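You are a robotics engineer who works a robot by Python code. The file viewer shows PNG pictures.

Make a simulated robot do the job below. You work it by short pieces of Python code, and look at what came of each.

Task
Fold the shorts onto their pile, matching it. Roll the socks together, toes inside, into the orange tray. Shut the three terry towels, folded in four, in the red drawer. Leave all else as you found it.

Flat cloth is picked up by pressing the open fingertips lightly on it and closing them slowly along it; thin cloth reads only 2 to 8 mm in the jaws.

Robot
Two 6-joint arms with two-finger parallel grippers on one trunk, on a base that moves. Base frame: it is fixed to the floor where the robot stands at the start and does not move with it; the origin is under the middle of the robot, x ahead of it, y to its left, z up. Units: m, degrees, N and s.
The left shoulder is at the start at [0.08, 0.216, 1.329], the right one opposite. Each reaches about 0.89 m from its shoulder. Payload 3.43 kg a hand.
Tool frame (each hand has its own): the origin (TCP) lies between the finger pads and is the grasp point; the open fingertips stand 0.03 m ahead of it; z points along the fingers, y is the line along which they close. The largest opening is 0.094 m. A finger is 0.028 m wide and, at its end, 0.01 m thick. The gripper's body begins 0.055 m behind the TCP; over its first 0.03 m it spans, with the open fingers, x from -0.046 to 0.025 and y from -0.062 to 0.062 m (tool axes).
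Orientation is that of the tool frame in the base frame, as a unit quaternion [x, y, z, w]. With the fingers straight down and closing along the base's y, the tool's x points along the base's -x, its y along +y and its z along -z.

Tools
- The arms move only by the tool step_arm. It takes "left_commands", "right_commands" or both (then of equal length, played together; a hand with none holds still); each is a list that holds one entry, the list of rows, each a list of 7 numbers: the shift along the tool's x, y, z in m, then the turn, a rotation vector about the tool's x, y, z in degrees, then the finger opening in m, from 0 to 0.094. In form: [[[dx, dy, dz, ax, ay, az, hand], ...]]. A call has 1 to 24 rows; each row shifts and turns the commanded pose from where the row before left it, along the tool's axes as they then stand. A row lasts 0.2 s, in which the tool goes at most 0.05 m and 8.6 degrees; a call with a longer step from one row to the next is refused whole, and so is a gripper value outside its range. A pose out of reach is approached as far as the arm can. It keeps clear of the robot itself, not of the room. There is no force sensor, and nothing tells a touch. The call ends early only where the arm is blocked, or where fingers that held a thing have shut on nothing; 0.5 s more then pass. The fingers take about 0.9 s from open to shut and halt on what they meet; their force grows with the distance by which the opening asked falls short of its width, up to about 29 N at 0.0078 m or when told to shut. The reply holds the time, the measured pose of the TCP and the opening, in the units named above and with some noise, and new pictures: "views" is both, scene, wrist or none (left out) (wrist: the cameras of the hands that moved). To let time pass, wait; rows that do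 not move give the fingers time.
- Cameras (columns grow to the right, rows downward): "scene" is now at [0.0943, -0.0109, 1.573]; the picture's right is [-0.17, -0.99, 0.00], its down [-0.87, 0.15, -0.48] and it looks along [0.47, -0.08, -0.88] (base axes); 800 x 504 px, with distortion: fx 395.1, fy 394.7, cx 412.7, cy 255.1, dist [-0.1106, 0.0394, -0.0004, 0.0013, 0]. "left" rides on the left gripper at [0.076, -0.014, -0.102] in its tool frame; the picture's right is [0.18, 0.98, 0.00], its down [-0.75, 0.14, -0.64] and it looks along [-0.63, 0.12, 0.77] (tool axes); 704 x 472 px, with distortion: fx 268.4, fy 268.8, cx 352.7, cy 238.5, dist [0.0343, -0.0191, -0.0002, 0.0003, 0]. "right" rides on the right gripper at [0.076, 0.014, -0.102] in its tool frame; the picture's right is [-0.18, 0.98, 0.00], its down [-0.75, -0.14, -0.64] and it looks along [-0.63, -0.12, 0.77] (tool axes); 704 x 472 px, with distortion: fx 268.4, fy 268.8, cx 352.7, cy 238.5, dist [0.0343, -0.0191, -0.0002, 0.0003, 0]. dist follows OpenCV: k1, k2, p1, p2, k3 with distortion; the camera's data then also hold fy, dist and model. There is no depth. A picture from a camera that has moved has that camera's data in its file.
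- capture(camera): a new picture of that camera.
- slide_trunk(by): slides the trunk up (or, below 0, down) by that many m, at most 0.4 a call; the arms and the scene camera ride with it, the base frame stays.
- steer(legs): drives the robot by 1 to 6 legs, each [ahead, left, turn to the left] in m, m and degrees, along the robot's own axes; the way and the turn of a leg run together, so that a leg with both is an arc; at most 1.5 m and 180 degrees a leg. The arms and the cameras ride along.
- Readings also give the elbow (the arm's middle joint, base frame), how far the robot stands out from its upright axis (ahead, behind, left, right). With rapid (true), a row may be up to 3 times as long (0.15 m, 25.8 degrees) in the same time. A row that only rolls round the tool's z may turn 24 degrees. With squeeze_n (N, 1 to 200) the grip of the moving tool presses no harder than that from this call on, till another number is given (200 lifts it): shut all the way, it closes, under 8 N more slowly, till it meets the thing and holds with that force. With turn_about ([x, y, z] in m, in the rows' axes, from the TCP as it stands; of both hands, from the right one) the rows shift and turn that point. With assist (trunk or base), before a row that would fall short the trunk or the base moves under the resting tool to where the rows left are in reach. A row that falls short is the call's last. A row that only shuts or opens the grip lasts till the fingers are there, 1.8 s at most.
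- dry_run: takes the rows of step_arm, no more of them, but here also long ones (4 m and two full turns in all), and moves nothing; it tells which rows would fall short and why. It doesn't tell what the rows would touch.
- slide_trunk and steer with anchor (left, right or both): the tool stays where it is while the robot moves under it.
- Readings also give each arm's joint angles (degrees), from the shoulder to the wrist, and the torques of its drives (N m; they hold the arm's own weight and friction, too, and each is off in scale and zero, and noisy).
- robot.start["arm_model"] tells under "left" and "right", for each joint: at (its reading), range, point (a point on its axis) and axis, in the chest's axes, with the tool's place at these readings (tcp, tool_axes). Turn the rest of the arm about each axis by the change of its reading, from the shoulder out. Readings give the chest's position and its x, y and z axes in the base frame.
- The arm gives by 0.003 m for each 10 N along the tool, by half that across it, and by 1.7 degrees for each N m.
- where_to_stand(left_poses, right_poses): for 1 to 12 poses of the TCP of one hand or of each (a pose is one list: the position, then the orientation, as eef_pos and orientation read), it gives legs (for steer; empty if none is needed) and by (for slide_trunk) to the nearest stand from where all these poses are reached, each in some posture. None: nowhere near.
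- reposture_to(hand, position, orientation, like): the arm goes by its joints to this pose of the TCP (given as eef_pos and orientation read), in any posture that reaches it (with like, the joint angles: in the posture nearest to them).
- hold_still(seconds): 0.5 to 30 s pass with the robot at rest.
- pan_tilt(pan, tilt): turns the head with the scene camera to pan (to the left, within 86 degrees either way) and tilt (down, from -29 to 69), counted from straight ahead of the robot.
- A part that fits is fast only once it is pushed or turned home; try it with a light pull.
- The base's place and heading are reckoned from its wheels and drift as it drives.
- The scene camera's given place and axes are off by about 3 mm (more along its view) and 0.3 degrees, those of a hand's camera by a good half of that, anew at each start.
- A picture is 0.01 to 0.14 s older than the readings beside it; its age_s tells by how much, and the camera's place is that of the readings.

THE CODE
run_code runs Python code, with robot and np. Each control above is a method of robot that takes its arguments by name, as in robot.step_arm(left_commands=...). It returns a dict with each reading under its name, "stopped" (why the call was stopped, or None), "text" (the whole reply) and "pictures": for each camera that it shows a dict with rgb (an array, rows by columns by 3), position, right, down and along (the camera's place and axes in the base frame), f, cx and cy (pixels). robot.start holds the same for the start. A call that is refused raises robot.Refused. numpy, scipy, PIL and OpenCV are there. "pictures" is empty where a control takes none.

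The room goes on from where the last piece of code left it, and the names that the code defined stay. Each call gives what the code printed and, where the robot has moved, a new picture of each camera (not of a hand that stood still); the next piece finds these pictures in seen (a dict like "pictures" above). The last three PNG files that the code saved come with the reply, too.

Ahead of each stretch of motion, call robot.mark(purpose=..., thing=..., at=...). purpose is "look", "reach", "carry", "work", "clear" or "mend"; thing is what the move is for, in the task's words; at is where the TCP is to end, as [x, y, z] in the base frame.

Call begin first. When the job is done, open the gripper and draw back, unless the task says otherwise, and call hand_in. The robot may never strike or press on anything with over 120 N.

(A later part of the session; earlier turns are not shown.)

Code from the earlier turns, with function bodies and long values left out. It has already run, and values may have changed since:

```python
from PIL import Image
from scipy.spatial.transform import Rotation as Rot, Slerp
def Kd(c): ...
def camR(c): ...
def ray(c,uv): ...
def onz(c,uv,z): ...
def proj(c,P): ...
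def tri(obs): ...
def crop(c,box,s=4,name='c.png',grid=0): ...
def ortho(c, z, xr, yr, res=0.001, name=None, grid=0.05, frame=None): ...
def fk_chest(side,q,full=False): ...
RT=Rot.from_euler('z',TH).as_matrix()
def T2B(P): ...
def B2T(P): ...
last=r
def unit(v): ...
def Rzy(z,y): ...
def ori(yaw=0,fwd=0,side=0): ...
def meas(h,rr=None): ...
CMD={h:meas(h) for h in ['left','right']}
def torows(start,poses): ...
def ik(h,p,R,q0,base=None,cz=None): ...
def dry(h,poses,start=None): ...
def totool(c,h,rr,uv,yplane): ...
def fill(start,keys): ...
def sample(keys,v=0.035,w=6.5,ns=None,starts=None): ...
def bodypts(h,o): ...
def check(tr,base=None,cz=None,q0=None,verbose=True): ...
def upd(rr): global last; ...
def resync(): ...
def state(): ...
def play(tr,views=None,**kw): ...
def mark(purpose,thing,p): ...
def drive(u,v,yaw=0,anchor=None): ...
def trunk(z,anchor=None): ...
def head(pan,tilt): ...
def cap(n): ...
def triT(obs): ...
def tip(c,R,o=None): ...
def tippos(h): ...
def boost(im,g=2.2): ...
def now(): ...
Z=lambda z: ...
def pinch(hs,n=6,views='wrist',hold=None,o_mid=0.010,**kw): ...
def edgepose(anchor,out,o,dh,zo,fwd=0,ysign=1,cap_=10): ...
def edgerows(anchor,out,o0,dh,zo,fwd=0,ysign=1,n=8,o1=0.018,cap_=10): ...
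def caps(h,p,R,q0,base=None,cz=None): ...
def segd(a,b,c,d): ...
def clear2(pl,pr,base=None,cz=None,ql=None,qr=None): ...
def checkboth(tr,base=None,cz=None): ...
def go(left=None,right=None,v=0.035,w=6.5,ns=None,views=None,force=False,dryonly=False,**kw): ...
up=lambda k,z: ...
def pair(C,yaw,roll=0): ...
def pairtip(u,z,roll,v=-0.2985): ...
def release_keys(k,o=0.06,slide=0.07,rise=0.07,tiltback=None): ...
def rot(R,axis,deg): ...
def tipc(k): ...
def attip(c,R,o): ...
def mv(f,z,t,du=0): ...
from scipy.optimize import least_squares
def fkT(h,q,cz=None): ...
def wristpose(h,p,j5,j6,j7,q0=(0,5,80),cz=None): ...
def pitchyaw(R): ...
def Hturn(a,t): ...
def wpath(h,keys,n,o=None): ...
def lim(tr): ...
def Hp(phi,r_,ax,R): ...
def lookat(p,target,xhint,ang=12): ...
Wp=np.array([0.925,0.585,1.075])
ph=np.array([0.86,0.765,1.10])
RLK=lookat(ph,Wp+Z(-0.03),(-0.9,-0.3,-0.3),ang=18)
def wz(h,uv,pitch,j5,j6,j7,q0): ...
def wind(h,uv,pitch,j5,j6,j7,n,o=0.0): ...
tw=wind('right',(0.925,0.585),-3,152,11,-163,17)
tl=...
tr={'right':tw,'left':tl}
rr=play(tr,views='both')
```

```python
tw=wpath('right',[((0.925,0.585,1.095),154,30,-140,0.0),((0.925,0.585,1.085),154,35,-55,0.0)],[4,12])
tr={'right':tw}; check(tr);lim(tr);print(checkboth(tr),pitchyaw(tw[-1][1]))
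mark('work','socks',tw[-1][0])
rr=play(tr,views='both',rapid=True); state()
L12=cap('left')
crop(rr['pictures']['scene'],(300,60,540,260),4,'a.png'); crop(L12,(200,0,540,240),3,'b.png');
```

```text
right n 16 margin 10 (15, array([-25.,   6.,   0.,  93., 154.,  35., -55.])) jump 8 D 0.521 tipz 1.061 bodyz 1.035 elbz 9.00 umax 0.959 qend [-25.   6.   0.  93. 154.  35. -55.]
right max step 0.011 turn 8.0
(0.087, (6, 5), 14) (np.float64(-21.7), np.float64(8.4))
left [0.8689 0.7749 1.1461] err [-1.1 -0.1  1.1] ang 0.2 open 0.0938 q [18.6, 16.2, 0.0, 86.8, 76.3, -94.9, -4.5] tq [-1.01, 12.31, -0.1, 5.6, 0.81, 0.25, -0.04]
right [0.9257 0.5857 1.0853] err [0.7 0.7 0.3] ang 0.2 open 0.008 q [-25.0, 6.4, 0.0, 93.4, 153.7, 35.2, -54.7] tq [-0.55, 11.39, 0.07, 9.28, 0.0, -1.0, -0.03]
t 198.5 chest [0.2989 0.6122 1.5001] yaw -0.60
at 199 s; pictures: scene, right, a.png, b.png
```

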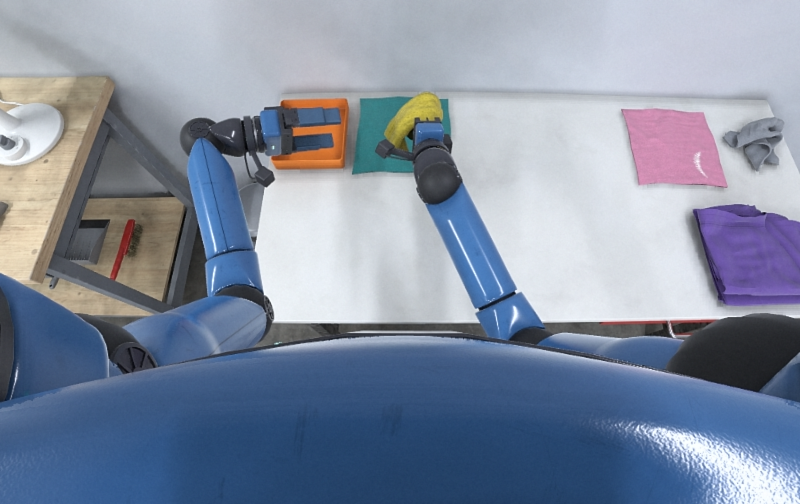

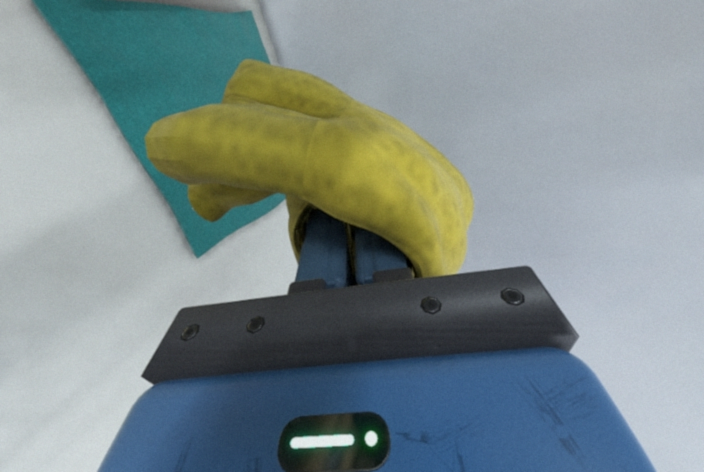

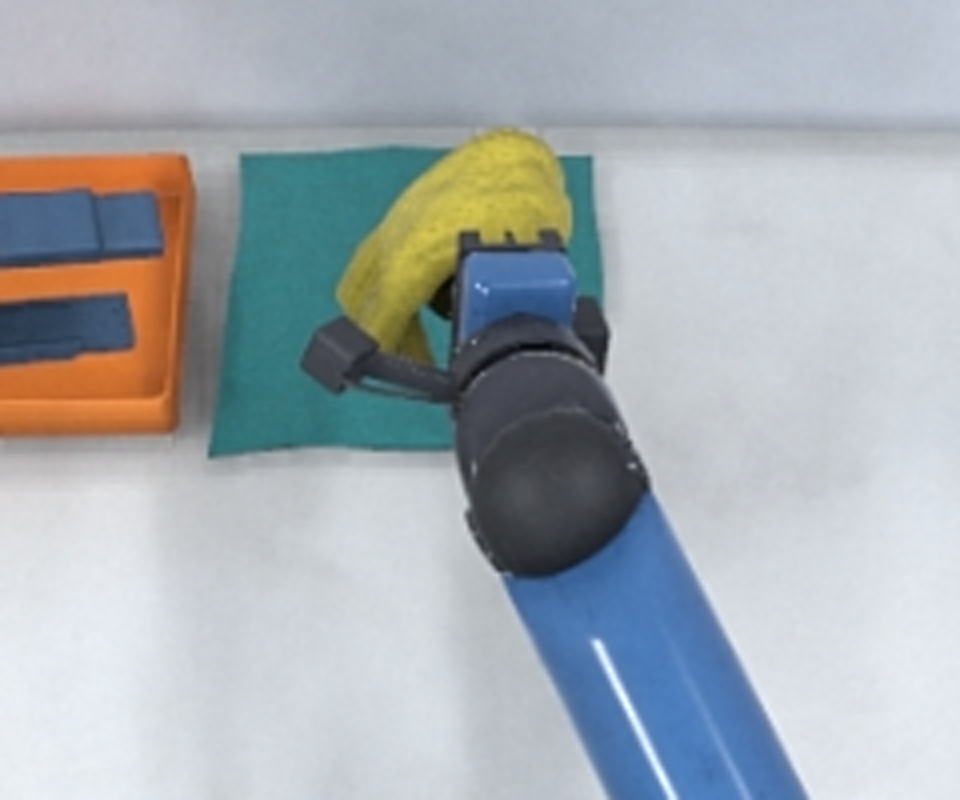

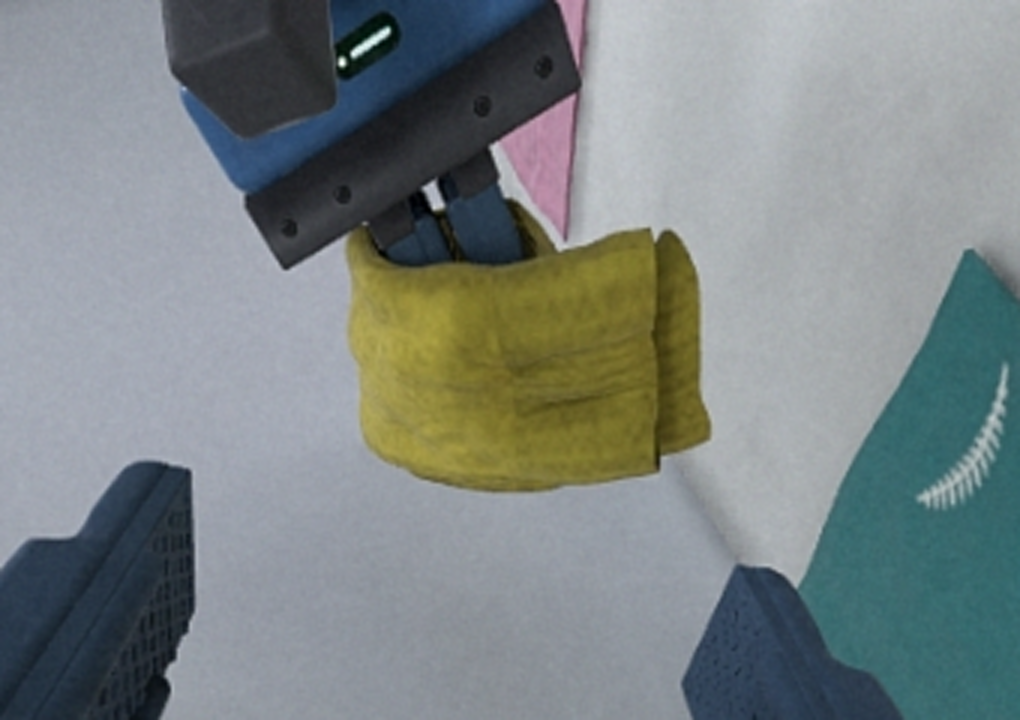

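```python
q,PW,RW_=wz('right',(0.915,0.60),-5,154,13,-55,(-22,3,93)); print(q,PW,pitchyaw(RW_))
a=RW_[:,2]; l=unit(np.cross([0,0,1],a)); n=np.cross(a,l)
RHg=Rzy(-n,l)
def Hg(h_,ax=0.048,lat=0.004,o=0.094): return (PW+a*ax+l*lat+n*h_,RHg,o)
tw=wpath('right',[(PW,154,13,-55,0.0)],[8]); tw=tw+[tw[-1]]*6
Rmid=Slerp([0,1],Rot.from_matrix([CMD['left'][1],RHg]))(0.55).as_matrix()
tl=sample({'left':[((0.92,0.72,1.22),Rmid,0.094),Hg(0.095)]},ns=[8,6])['left']
tr={'right':tw,'left':tl}; print(len(tw),len(tl)); check(tr);lim(tr);print(checkboth(tr))
print(clear2(Hg(0.0),(PW,RW_,0),qr=q))
print(robot.dry_run(right_commands=[torows(CMD['right'],tw+[tw[-1]]*2)],left_commands=[torows(CMD['left'],tl+[Hg(0.04),Hg(0.0)])])['text'])
```

```text
[-23.5681   2.6214   0.      94.0882 154.      13.     -55.    ] [0.915  0.6    1.1224] (np.float64(-5.0), np.float64(17.1))
14 14
right n 14 margin 10 (7, array([-24.,   3.,   0.,  94., 154.,  13., -55.])) jump 3 D 0.520 tipz 1.068 bodyz 1.045 elbz 9.00 umax 0.957 qend [-24.   3.   0.  94. 154.  13. -55.]
left n 14 margin -3 (11, array([ -12.,   47.,    0.,   74.,   13., -118.,   34.])) jump 12 D 0.641 tipz 1.095 bodyz 1.116 elbz 1.17 umax 1.040 qend [ -18.   58.    0.   53.    3. -115.   37.]
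right max step 0.005 turn 2.4
left max step 0.022 turn 5.9
(0.051, (6, 6), 13)
(np.float64(-0.003), (6, 6), array([ -18.,   52.,    0.,   47.,    3., -103.,   37.]), np.float64(0.654), array([-24.,   3.,   0.,  94., 154.,  13., -55.]))
left hand would fall short: row 10, 11, 12, 13, 14, 15 (row 10: joint 5 at its end (1 is at the shoulder); short by 0.015 m and 6.0 degrees; another posture of the arm reaches the last pose; with assist the robot looks for a place from which the rows are in reach)
at 203 s; pictures: scene
```

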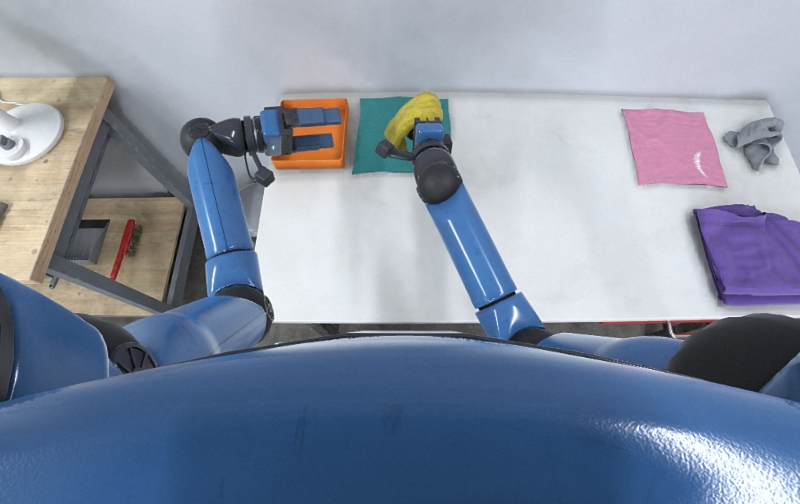

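```python
for j6w,pit in [(13,-5),(6,-5),(6,0)]:
  for uv in [(0.915,0.60),(0.94,0.60)]:
    q,PW,RW_=wz('right',uv,pit,154,j6w,-55,(-22,3,93)); a=RW_[:,2]; l=unit(np.cross([0,0,1],a)); n=np.cross(a,l)
    for s,f in [(0,4),(15,4),(30,4)]:
        RHg=Rzy(-n,l)@Rot.from_euler('x',s,degrees=True).as_matrix()@Rot.from_euler('y',-f,degrees=True).as_matrix()
        res=[]
        for h_ in (0.08,0.0):
            p=PW+a*0.048-RHg[:,2]*h_; ss=ik('left',p,RHg,[-18,50,0,50,5,-105,37]); res.append(None if ss is None else (ss[0][5].round(0),round(ss[3],3)))
        print(j6w,pit,uv,PW[2].round(3),s,f,res,RHg[:,2].round(2))
```

```text
13 -5 (0.915, 0.6) 1.122 0 4 [(np.float64(-113.0), np.float64(0.628)), (np.float64(-102.0), np.float64(0.645))] [-0.02 -0.01 -1.  ]
13 -5 (0.915, 0.6) 1.122 15 4 [(np.float64(-111.0), np.float64(0.589)), (np.float64(-99.0), np.float64(0.617))] [ 0.06 -0.25 -0.97]
13 -5 (0.915, 0.6) 1.122 30 4 [(np.float64(-105.0), np.float64(0.561)), (np.float64(-92.0), np.float64(0.598))] [ 0.14 -0.48 -0.87]
13 -5 (0.94, 0.6) 1.127 0 4 [(np.float64(-108.0), np.float64(0.652)), (np.float64(-96.0), np.float64(0.667))] [-0.02 -0.   -1.  ]
13 -5 (0.94, 0.6) 1.127 15 4 [(np.float64(-108.0), np.float64(0.613)), (np.float64(-95.0), np.float64(0.64))] [ 0.06 -0.25 -0.97]
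13 -5 (0.94, 0.6) 1.127 30 4 [(np.float64(-103.0), np.float64(0.586)), (np.float64(-90.0), np.float64(0.621))] [ 0.13 -0.48 -0.87]
6 -5 (0.915, 0.6) 1.087 0 4 [(np.float64(-109.0), np.float64(0.634)), (np.float64(-97.0), np.float64(0.654))] [-0.02 -0.01 -1.  ]
6 -5 (0.915, 0.6) 1.087 15 4 [(np.float64(-107.0), np.float64(0.593)), (np.float64(-94.0), np.float64(0.626))] [ 0.07 -0.25 -0.97]
6 -5 (0.915, 0.6) 1.087 30 4 [(np.float64(-100.0), np.float64(0.565)), (np.float64(-87.0), np.float64(0.607))] [ 0.16 -0.47 -0.87]
6 -5 (0.94, 0.6) 1.092 0 4 [(np.float64(-104.0), np.float64(0.656)), (np.float64(-89.0), np.float64(0.676))] [-0.02 -0.01 -1.  ]
6 -5 (0.94, 0.6) 1.092 15 4 [(np.float64(-104.0), np.float64(0.617)), (np.float64(-90.0), np.float64(0.648))] [ 0.07 -0.25 -0.97]
6 -5 (0.94, 0.6) 1.092 30 4 [(np.float64(-98.0), np.float64(0.59)), (np.float64(-84.0), np.float64(0.63))] [ 0.15 -0.48 -0.87]
6 0 (0.915, 0.6) 1.133 0 4 [(np.float64(-115.0), np.float64(0.607)), (np.float64(-104.0), np.float64(0.627))] [ 0.07  0.02 -1.  ]
6 0 (0.915, 0.6) 1.133 15 4 [(np.float64(-112.0), np.float64(0.564)), (np.float64(-99.0), np.float64(0.597))] [ 0.15 -0.22 -0.96]
6 0 (0.915, 0.6) 1.133 30 4 [(np.float64(-105.0), np.float64(0.534)), (np.float64(-92.0), np.float64(0.577))] [ 0.23 -0.45 -0.86]
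6 0 (0.94, 0.6) 1.137 0 4 [(np.float64(-111.0), np.float64(0.629)), (np.float64(-99.0), np.float64(0.649))] [ 0.07  0.02 -1.  ]
6 0 (0.94, 0.6) 1.137 15 4 [(np.float64(-109.0), np.float64(0.588)), (np.float64(-96.0), np.float64(0.62))] [ 0.15 -0.22 -0.96]
6 0 (0.94, 0.6) 1.137 30 4 [(np.float64(-103.0), np.float64(0.559)), (np.float64(-90.0), np.float64(0.601))] [ 0.22 -0.45 -0.86]
at 203 s; pictures: none, as the robot has not moved
```

```python
q,PW,RW_=wz('right',(0.935,0.60),-5,154,13,-55,(-22,3,93))
a=RW_[:,2]; l=unit(np.cross([0,0,1],a)); n=np.cross(a,l)
RHg=Rzy(-n,l)@Rot.from_euler('x',12,degrees=True).as_matrix()@Rot.from_euler('y',-3,degrees=True).as_matrix()
def Hg(h_,ax=0.048,lat=0.004,o=0.094): return (PW+a*ax+RHg[:,1]*lat-RHg[:,2]*h_,RHg,o)
tw=wpath('right',[(PW,154,13,-55,0.0)],[8]); tw=tw+[tw[-1]]*5
Rmid=Slerp([0,1],Rot.from_matrix([CMD['left'][1],RHg]))(0.5).as_matrix()
tl=sample({'left':[((0.94,0.73,1.195),Rmid,0.094),Hg(0.085)]},ns=[7,6])['left']
tr={'right':tw,'left':tl}; ok=check(tr);lim(tr);print(checkboth(tr))
d=robot.dry_run(right_commands=[torows(CMD['right'],tw+[tw[-1]]*2)],left_commands=[torows(CMD['left'],tl+[Hg(0.04),Hg(0.0)])])['text']; print(d)
if ok:
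    mark('reach','socks',Hg(0)[0])
    rr=play(tr,views='both'); state()
    crop(rr['pictures']['left'],(180,60,540,300),3,'b.png',20);
```

```text
right n 13 margin 10 (7, array([-23.,   6.,   0.,  91., 154.,  13., -55.])) jump 3 D 0.530 tipz 1.069 bodyz 1.045 elbz 9.00 umax 0.969 qend [-23.   6.   0.  91. 154.  13. -55.]
left n 13 margin 5 (12, array([ -13.,   51.,    0.,   64.,   12., -110.,   36.])) jump 7 D 0.616 tipz 1.090 bodyz 1.110 elbz 1.17 umax 1.038 qend [ -13.   51.    0.   64.   12. -110.   36.]
right max step 0.006 turn 2.4
left max step 0.020 turn 5.5
(0.04, (6, 6), 12)
every row is in reach
left [0.9767 0.6338 1.204 ] err [-0.7 -1.1  0.2] ang 0.2 open 0.0938 q [-13.4, 51.2, 0.0, 64.3, 12.2, -110.6, 36.0] tq [-1.34, 20.74, 0.13, 5.34, -0.08, 0.08, -0.03]
right [0.936  0.5995 1.1256] err [ 1.  -0.5 -0.1] ang 0.1 open 0.008 q [-22.7, 5.7, 0.0, 91.0, 154.7, 13.0, -55.7] tq [-0.24, 10.71, -0.14, 9.51, 0.26, -1.29, -0.08]
t 209.5 chest [0.2992 0.6115 1.5001] yaw -0.60
at 210 s; pictures: scene, right, left, b.png
```

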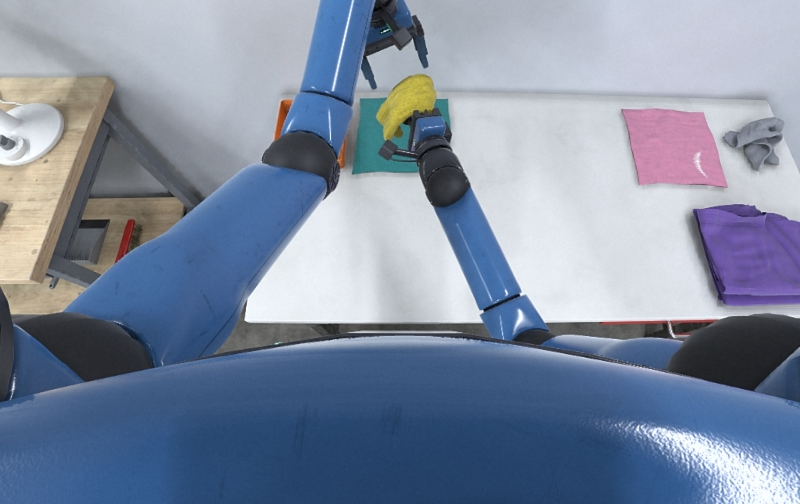

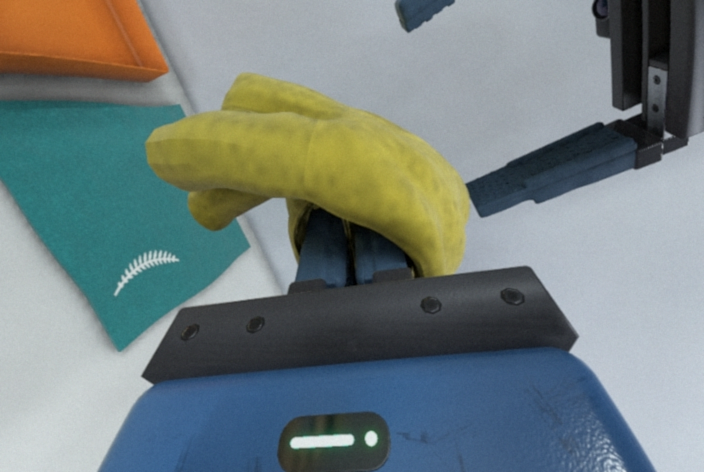

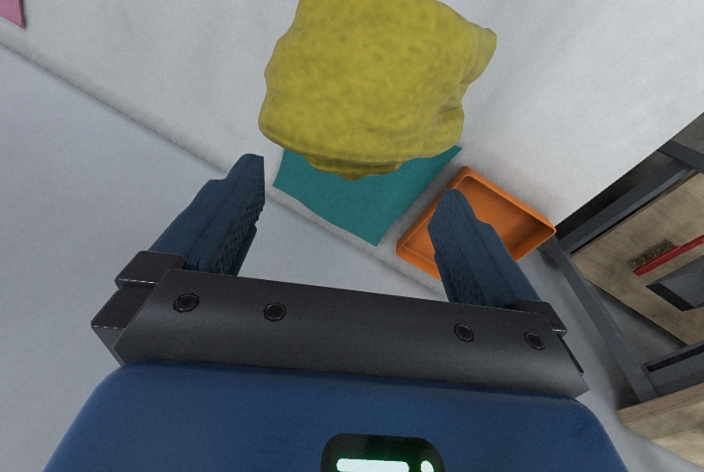

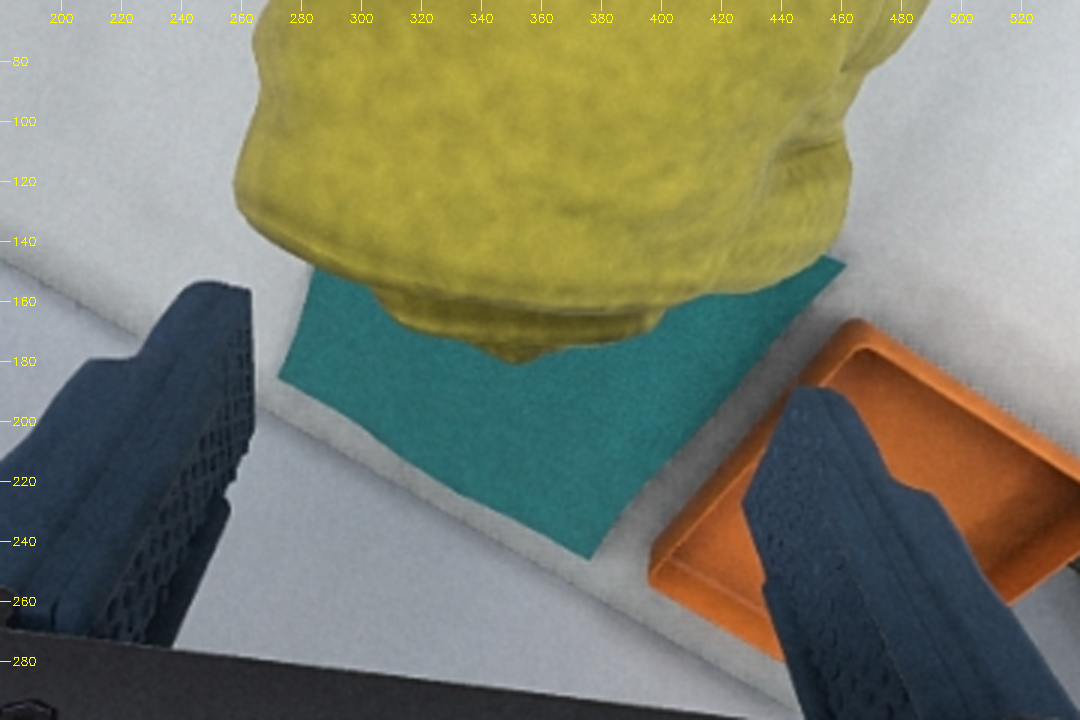

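```python
L13=seen['left']; R13=seen['right']
def onplane(c,uv,p0,nn):
    o=B2T(c['position']); v=ray(c,uv)@RT; t=((p0-o)@nn)/(v@nn); return o+v*t[:,None]
px=[(258,122),(265,70),(300,2),(305,153),(352,181),(400,165),(430,156),(463,120),(468,85),(496,42),(350,158)]
for hh in [0.0,0.02]:
    P=onplane(L13,px,PW-RHg[:,2]*hh,RHg[:,2])-PW
    print(hh,np.c_[P@a,P@RHg[:,1]].round(3).tolist())
print('cuff corner',[( (triT(o)[0]-PW)@np.c_[a,RHg[:,1],-RHg[:,2]],triT(o)[1]) for o in ([(L13,(496,42)),(R13,(148,150))],[(L13,(463,125)),(R13,(240,75))])])
```

```text
0.0 [[0.036, -0.061], [0.006, -0.056], [-0.028, -0.037], [0.051, -0.03], [0.066, 0.007], [0.048, 0.039], [0.037, 0.058], [0.011, 0.07], [-0.009, 0.064], [-0.031, 0.07], [0.049, 0.002]]
0.02 [[0.028, -0.056], [0.001, -0.051], [-0.029, -0.035], [0.041, -0.028], [0.055, 0.005], [0.038, 0.034], [0.029, 0.051], [0.005, 0.061], [-0.012, 0.056], [-0.032, 0.061], [0.039, 0.001]]
cuff corner [(array([-0.0311,  0.0732, -0.0181]), [0.0043, 0.0043]), (array([ 0.015 ,  0.0729, -0.0065]), [0.0014, 0.0014])]
at 210 s; pictures: none, as the robot has not moved
```

```python
mark('reach','socks',Hg(0,0.045,-0.01)[0])
rr=go(left=[Hg(0.06,0.045,-0.012),Hg(0.025,0.045,-0.014),Hg(-0.003,0.045,-0.010)],v=0.014,force=True,views='both'); state()
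R13=cap('right'); Image.fromarray(R13['rgb']).save('a.png')
```

```text
left n 7 margin 7 (0, array([ -14.,   51.,    0.,   62.,   12., -108.,   37.])) jump 2 D 0.646 tipz 1.079 bodyz 1.160 elbz 1.30 umax 1.042 qend [-16.  50.   0.  51.  11. -96.  36.]
arm gap (-0.004, (6, 6), 5)
left [0.9807 0.6017 1.1214] err [-0.3 -0.9  0.5] ang 0.2 open 0.0938 q [-16.3, 50.2, 0.0, 51.0, 11.2, -96.1, 35.8] tq [-1.46, 20.05, 0.09, 6.09, -0.07, -0.01, 0.02]
right [0.936  0.6    1.1257] err [1. 0. 0.] ang 0.1 open 0.008 q [-22.7, 5.7, 0.0, 91.1, 154.7, 13.0, -55.7] tq [-0.48, 10.91, 0.01, 9.08, 0.22, -1.28, -0.06]
t 212.6 chest [0.2991 0.6122 1.5001] yaw -0.60
at 213 s; pictures: scene, left, a.png
```

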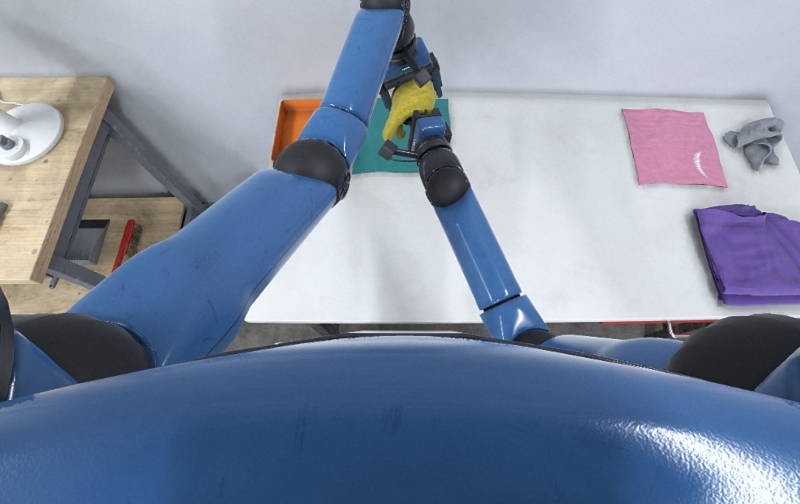

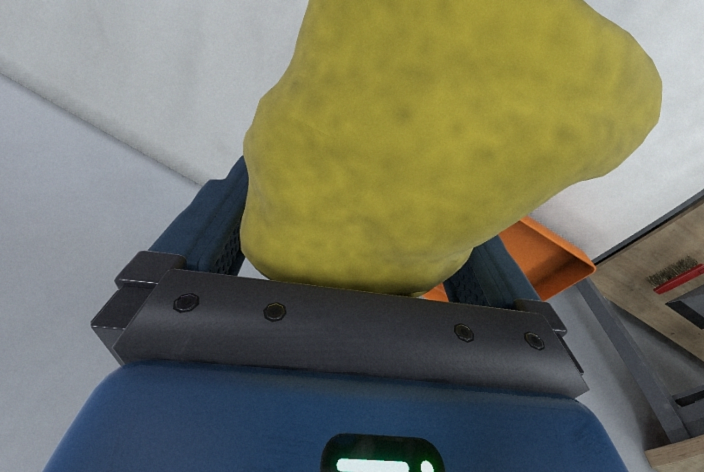

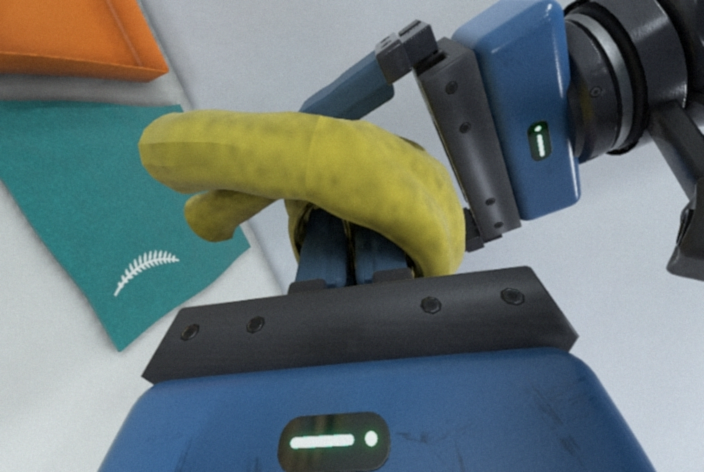

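```python
mark('work','socks',Hg(0,0.045,0)[0])
rows=[Hg(-0.003,0.045,la,o) for la,o in [(-0.008,0.078),(-0.006,0.062),(-0.004,0.046),(-0.002,0.032),(0,0.02)]]+[Hg(-0.003,0.045,0,0.0)]
rr=play({'left':rows},views='both',squeeze_n=14); state()
R13=cap('right'); Image.fromarray(R13['rgb']).save('a.png'); crop(rr['pictures']['scene'],(340,20,500,200),5,'b.png');
```

```text
left [0.9771 0.6118 1.1197] err [-1.  -0.2  0.9] ang 0.3 open 0.0493 q [-15.6, 48.6, 0.0, 53.8, 10.9, -97.4, 35.2] tq [-2.21, 20.4, -0.39, 5.57, 0.51, 0.11, -0.03]
right [0.9358 0.5996 1.1261] err [ 0.8 -0.4  0.4] ang 0.2 open 0.008 q [-22.7, 5.7, 0.0, 91.1, 154.5, 13.1, -55.7] tq [-1.17, 10.47, 0.25, 9.34, 0.34, -1.23, 0.12]
t 217.0 chest [0.299  0.6121 1.5001] yaw -0.60
at 218 s; pictures: scene, left, a.png, b.png
```

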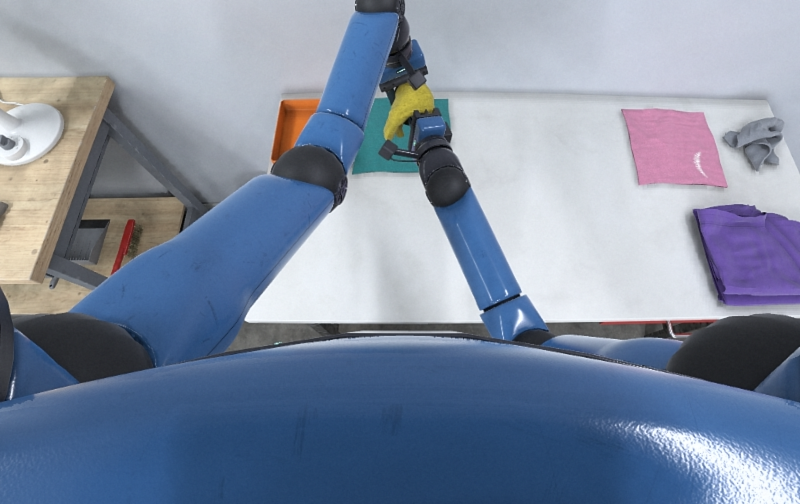

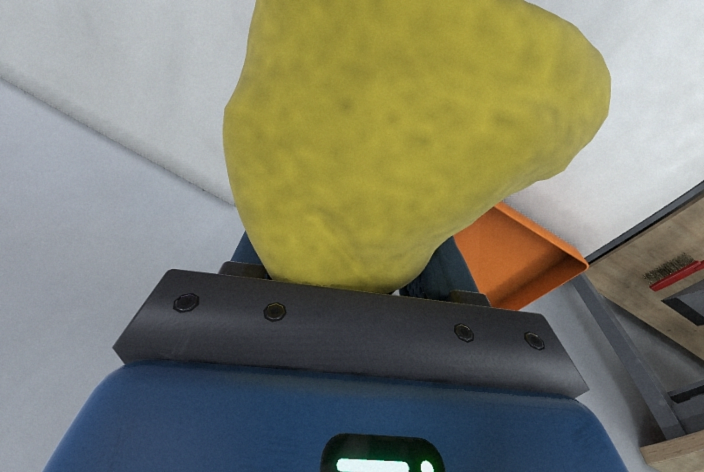

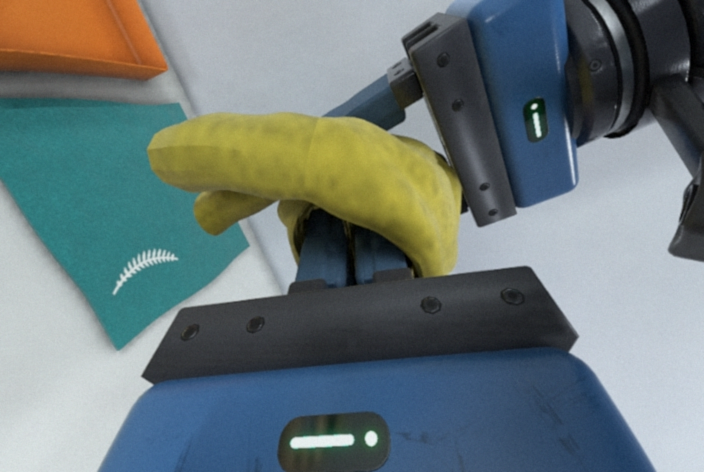

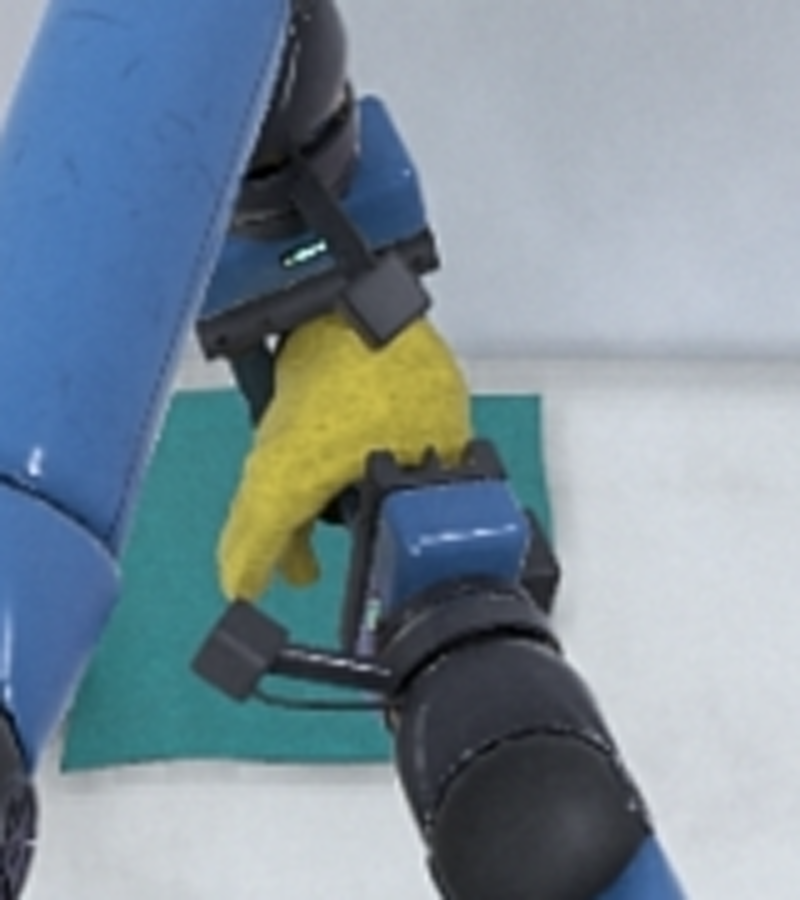

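```python
pW,RWc,_=CMD['right']
mark('clear','socks',pW-a*0.10)
rows=[(pW,RWc,0.013)]+[(pW-a*d,RWc,0.013) for d in (0.002,0.005,0.009,0.013,0.017)]
rr=play({'right':rows},views='both'); state()
L13=cap('left'); Image.fromarray(L13['rgb']).save('a.png'); crop(rr['pictures']['scene'],(340,20,500,200),5,'b.png');
```

```text
left [0.9776 0.611  1.1193] err [-0.5 -1.   0.5] ang 0.3 open 0.0217 q [-15.5, 48.8, 0.0, 53.4, 11.4, -97.2, 35.3] tq [-1.8, 19.95, -0.25, 5.73, 0.13, -0.02, 0.04]
right [0.9194 0.5953 1.1269] err [ 0.6  0.1 -0.3] ang 0.2 open 0.0127 q [-23.1, 3.0, 0.0, 94.5, 154.1, 13.8, -54.9] tq [-0.62, 10.33, 0.28, 9.35, 0.17, -1.23, -0.09]
t 220.5 chest [0.2991 0.6121 1.5001] yaw -0.60
at 221 s; pictures: scene, right, left, a.png, b.png
```

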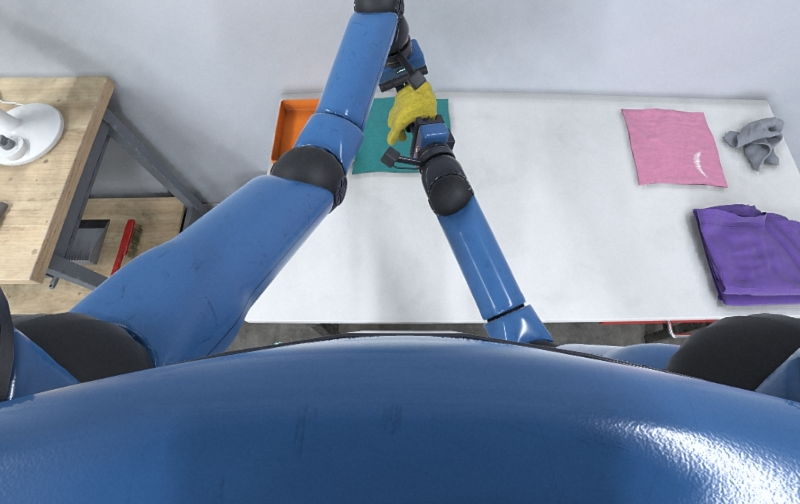

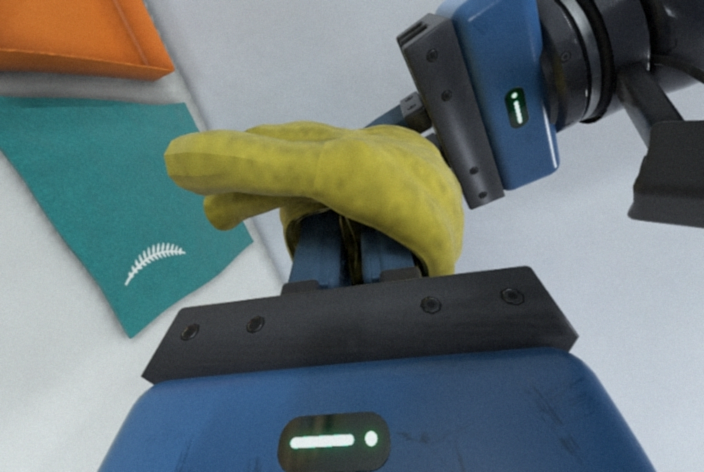

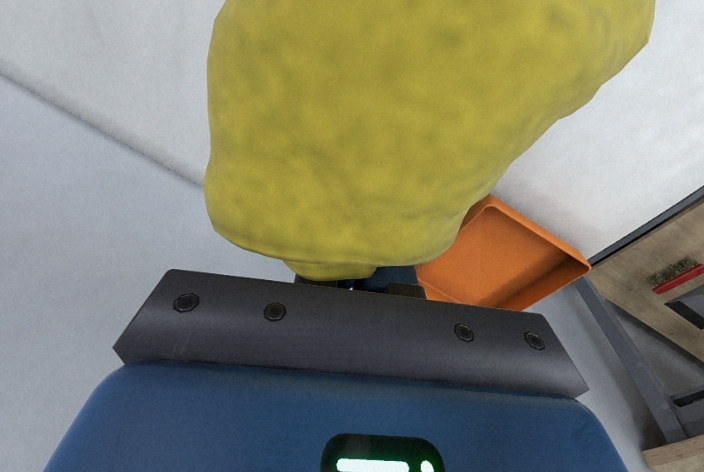

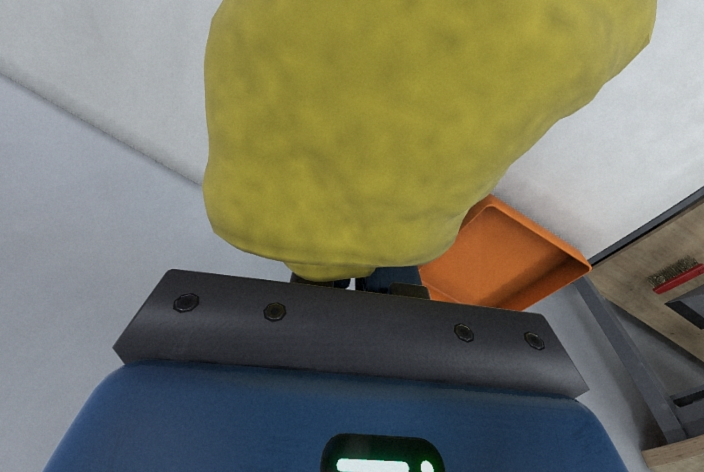

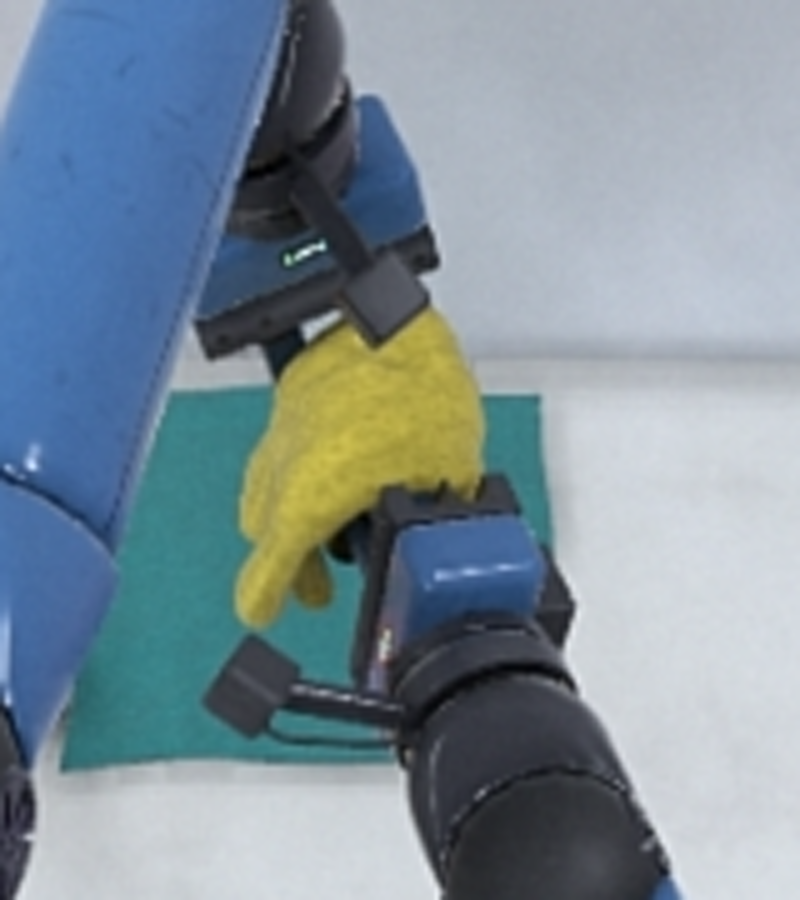

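```python
PW=CMD['right'][0].copy()
mark('mend','socks',Hg(0,0.018,0)[0])
pl=CMD['left'][0]
kl=[(pl,RHg,0.06),Hg(0.03,0.062,-0.006),Hg(0.078,0.04,-0.012),Hg(0.072,0.018,-0.014)]
kr=[(PW,RWc,0.0)]*4
tr=sample({'left':kl,'right':kr},ns=[2,3,4,2]); check(tr)
more=[Hg(0.03,0.018,-0.014),Hg(-0.002,0.018,-0.010)]
print(robot.dry_run(left_commands=[torows(CMD['left'],tr['left']+more)])['text'])
rr=play(tr,views='both'); state()
L13=rr['pictures']['left']
```

```text
left n 11 margin 1 (10, array([ -17.,   46.,    0.,   74.,   12., -114.,   41.])) jump 3 D 0.641 tipz 1.081 bodyz 1.158 elbz 1.27 umax 1.040 qend [ -17.   46.    0.   74.   12. -114.   41.]
right n 11 margin 10 (0, array([-23.,   3.,   0.,  95., 154.,  14., -56.])) jump 1 D 0.517 tipz 1.109 bodyz 1.064 elbz 9.00 umax 0.953 qend [-23.   3.   0.  95. 154.  14. -56.]
every row is in reach
left [0.9374 0.6015 1.1996] err [-0.7 -0.7  0.7] ang 0.2 open 0.094 q [-17.5, 45.7, 0.0, 74.3, 12.1, -114.0, 40.9] tq [-1.42, 18.92, -0.41, 4.54, 0.0, 0.12, -0.07]
right [0.92   0.5954 1.1267] err [ 1.3  0.2 -0.5] ang 0.3 open 0.0085 q [-23.1, 3.1, 0.0, 94.4, 154.3, 13.8, -55.1] tq [0.02, 9.66, -0.14, 9.57, 0.14, -1.14, -0.13]
t 229.9 chest [0.2991 0.612  1.5001] yaw -0.60
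at 230 s; pictures: scene, right, left
```

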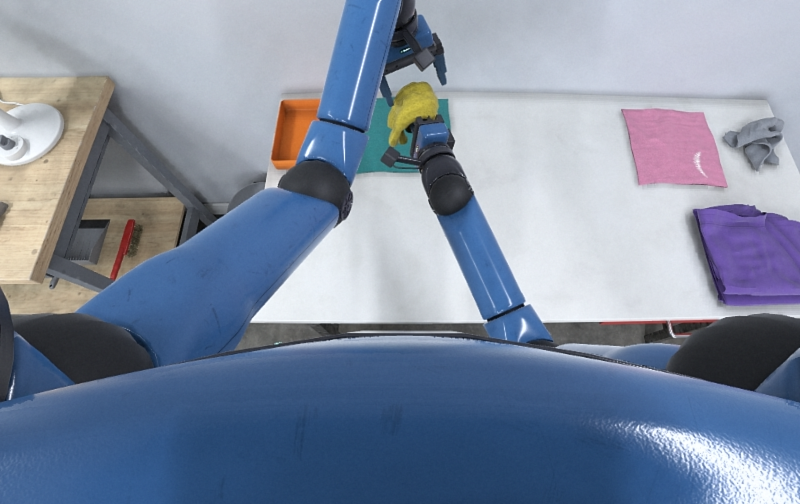

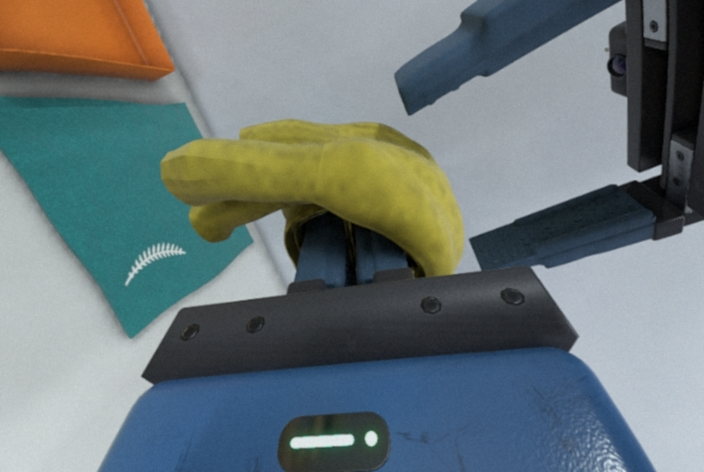

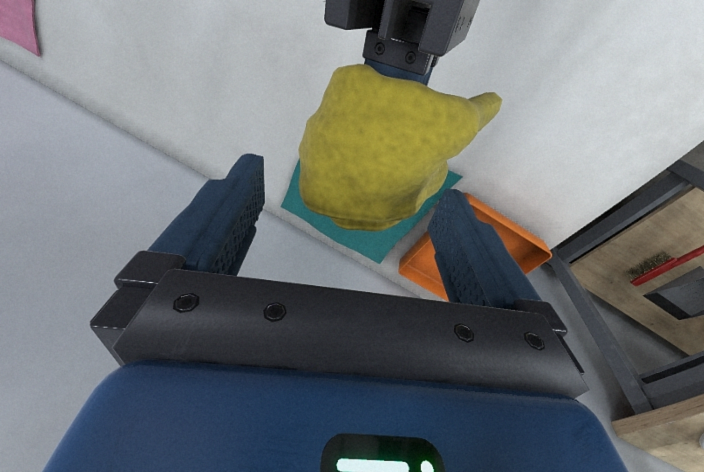

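```python
now(); state()
L13=cap('left')
px=[(301,150),(303,195),(340,68),(360,227),(400,215),(440,185),(450,155),(500,100),(430,85)]
P=onplane(L13,px,PW-RHg[:,2]*0.008,RHg[:,2])-PW
print(np.c_[P@a,P@RHg[:,1]].round(3).tolist())
```

```text
05 09:21
left [0.9374 0.6015 1.1996] err [-0.7 -0.7  0.7] ang 0.2 open 0.094 q [-17.5, 45.7, 0.0, 74.3, 12.1, -114.0, 40.9] tq [-1.42, 18.92, -0.41, 4.54, 0.0, 0.12, -0.07]
right [0.92   0.5954 1.1267] err [ 1.3  0.2 -0.5] ang 0.3 open 0.0085 q [-23.1, 3.1, 0.0, 94.4, 154.3, 13.8, -55.1] tq [0.02, 9.66, -0.14, 9.57, 0.14, -1.14, -0.13]
t 229.9 chest [0.2991 0.612  1.5001] yaw -0.60
[[0.011, -0.048], [0.043, -0.045], [-0.036, -0.031], [0.064, 0.0], [0.047, 0.027], [0.018, 0.047], [-0.003, 0.045], [-0.037, 0.059], [-0.037, 0.018]]
at 230 s; pictures: none, as the robot has not moved
```

```python
mark('reach','socks',Hg(0,0.016,0)[0])
go(left=[Hg(0.04,0.016,-0.006),Hg(-0.002,0.016,-0.004)],v=0.014,force=True)
mark('work','socks',Hg(0,0.016,0)[0])
rows=[Hg(-0.002,0.016,la,o) for la,o in [(-0.003,0.08),(-0.002,0.066),(-0.001,0.055)]]+[Hg(-0.002,0.016,0,0.0)]
rr=play({'left':rows},views='both',squeeze_n=4); state()
R13=cap('right'); Image.fromarray(R13['rgb']).save('a.png'); crop(rr['pictures']['scene'],(340,20,500,200),5,'b.png');
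```

```text
left n 6 margin 2 (0, array([ -17.,   45.,    0.,   74.,   12., -113.,   41.])) jump 2 D 0.605 tipz 1.083 bodyz 1.164 elbz 1.25 umax 0.997 qend [ -18.   42.    0.   68.   11. -104.   39.]
arm gap (-0.032, (6, 6), 4)
left [0.9335 0.5988 1.1247] err [-0.6 -0.5  0.9] ang 0.3 open 0.0622 q [-18.0, 41.0, 0.0, 69.2, 11.0, -104.4, 39.2] tq [-0.05, 18.81, -0.11, 5.63, -0.42, -0.06, -0.05]
right [0.92   0.5957 1.1271] err [ 1.2  0.5 -0.1] ang 0.2 open 0.0085 q [-23.1, 3.1, 0.0, 94.3, 154.0, 13.7, -55.0] tq [0.62, 10.48, 0.0, 8.97, 0.14, -0.97, 0.01]
t 236.1 chest [0.2989 0.6121 1.5001] yaw -0.60
at 236 s; pictures: scene, left, a.png, b.png
```

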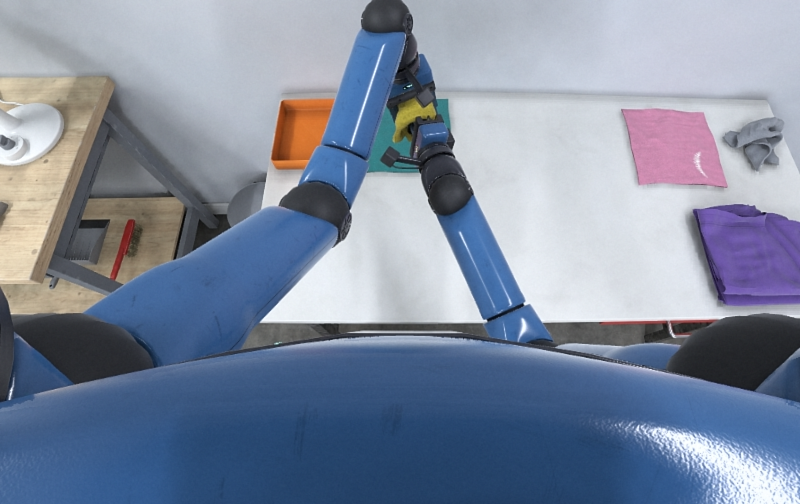

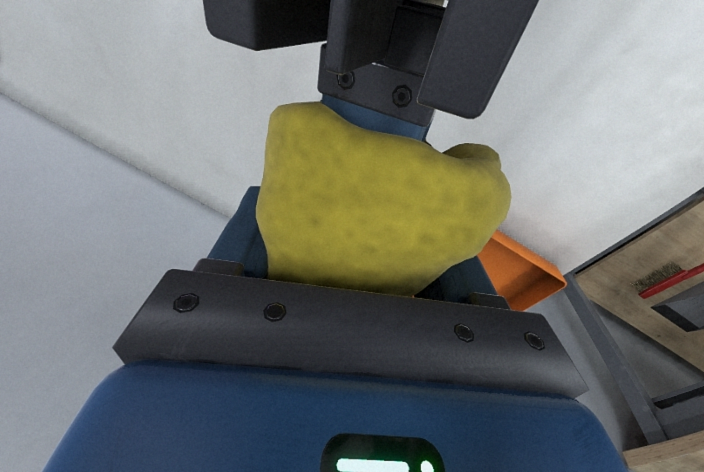

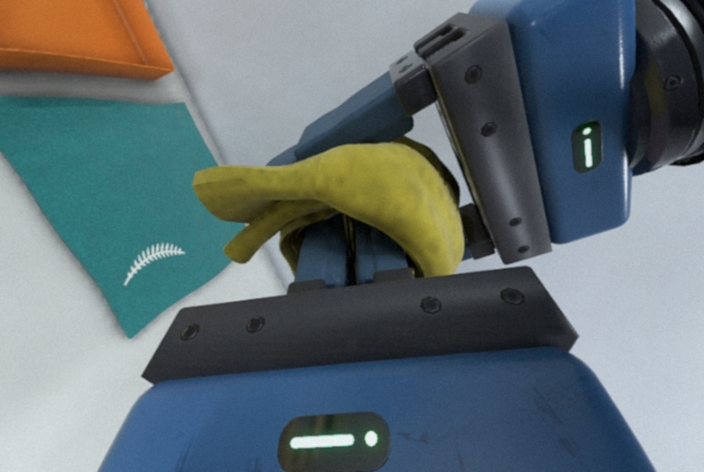

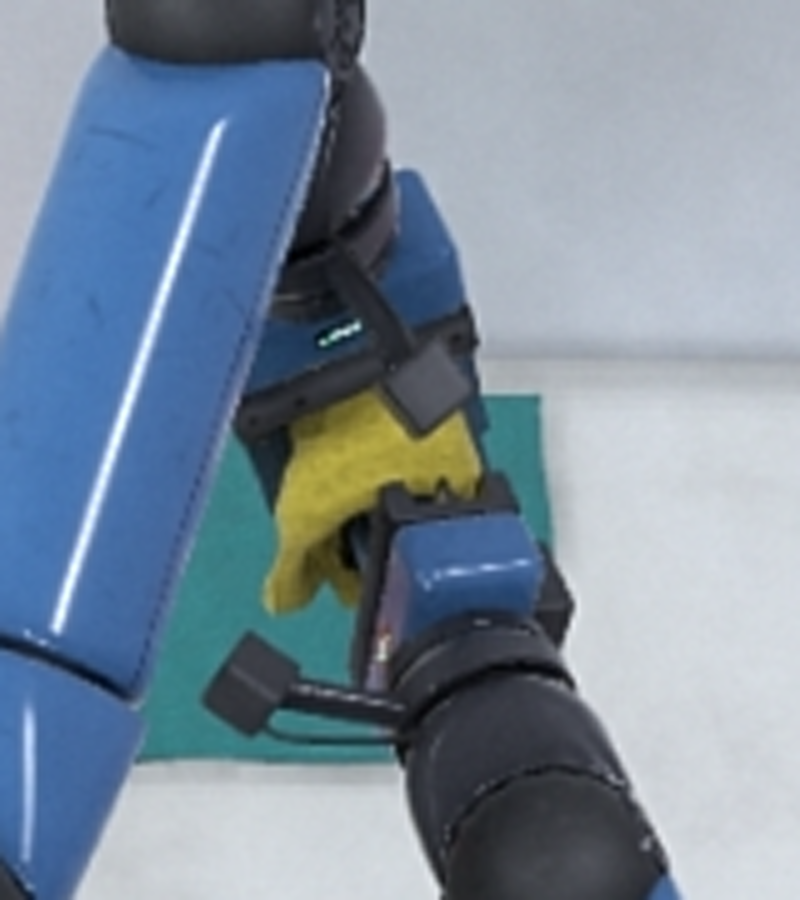

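```python
pW=PW.copy()
mark('clear','socks',pW-a*0.11)
rows=[(pW,RWc,0.0125)]+[(pW-a*d,RWc,0.0125) for d in (0.003,0.007,0.012,0.018,0.024,0.030)]
rr=play({'right':rows},views='both'); state()
L13=cap('left'); Image.fromarray(L13['rgb']).save('a.png')
```

```text
left [0.9336 0.5992 1.1243] err [-0.5 -0.1  0.5] ang 0.1 open 0.056 q [-17.9, 40.9, 0.0, 69.3, 11.3, -104.3, 39.1] tq [-0.87, 18.98, -0.18, 5.35, -0.34, 0.09, -0.03]
right [0.8911 0.5877 1.1293] err [ 1.   0.9 -0.5] ang 0.1 open 0.012 q [-23.7, -1.6, 0.0, 100.2, 154.2, 15.0, -55.3] tq [0.05, 9.26, -0.09, 9.5, 0.17, -1.24, -0.06]
t 238.6 chest [0.2991 0.6122 1.5001] yaw -0.60
at 239 s; pictures: scene, right, left, a.png
```

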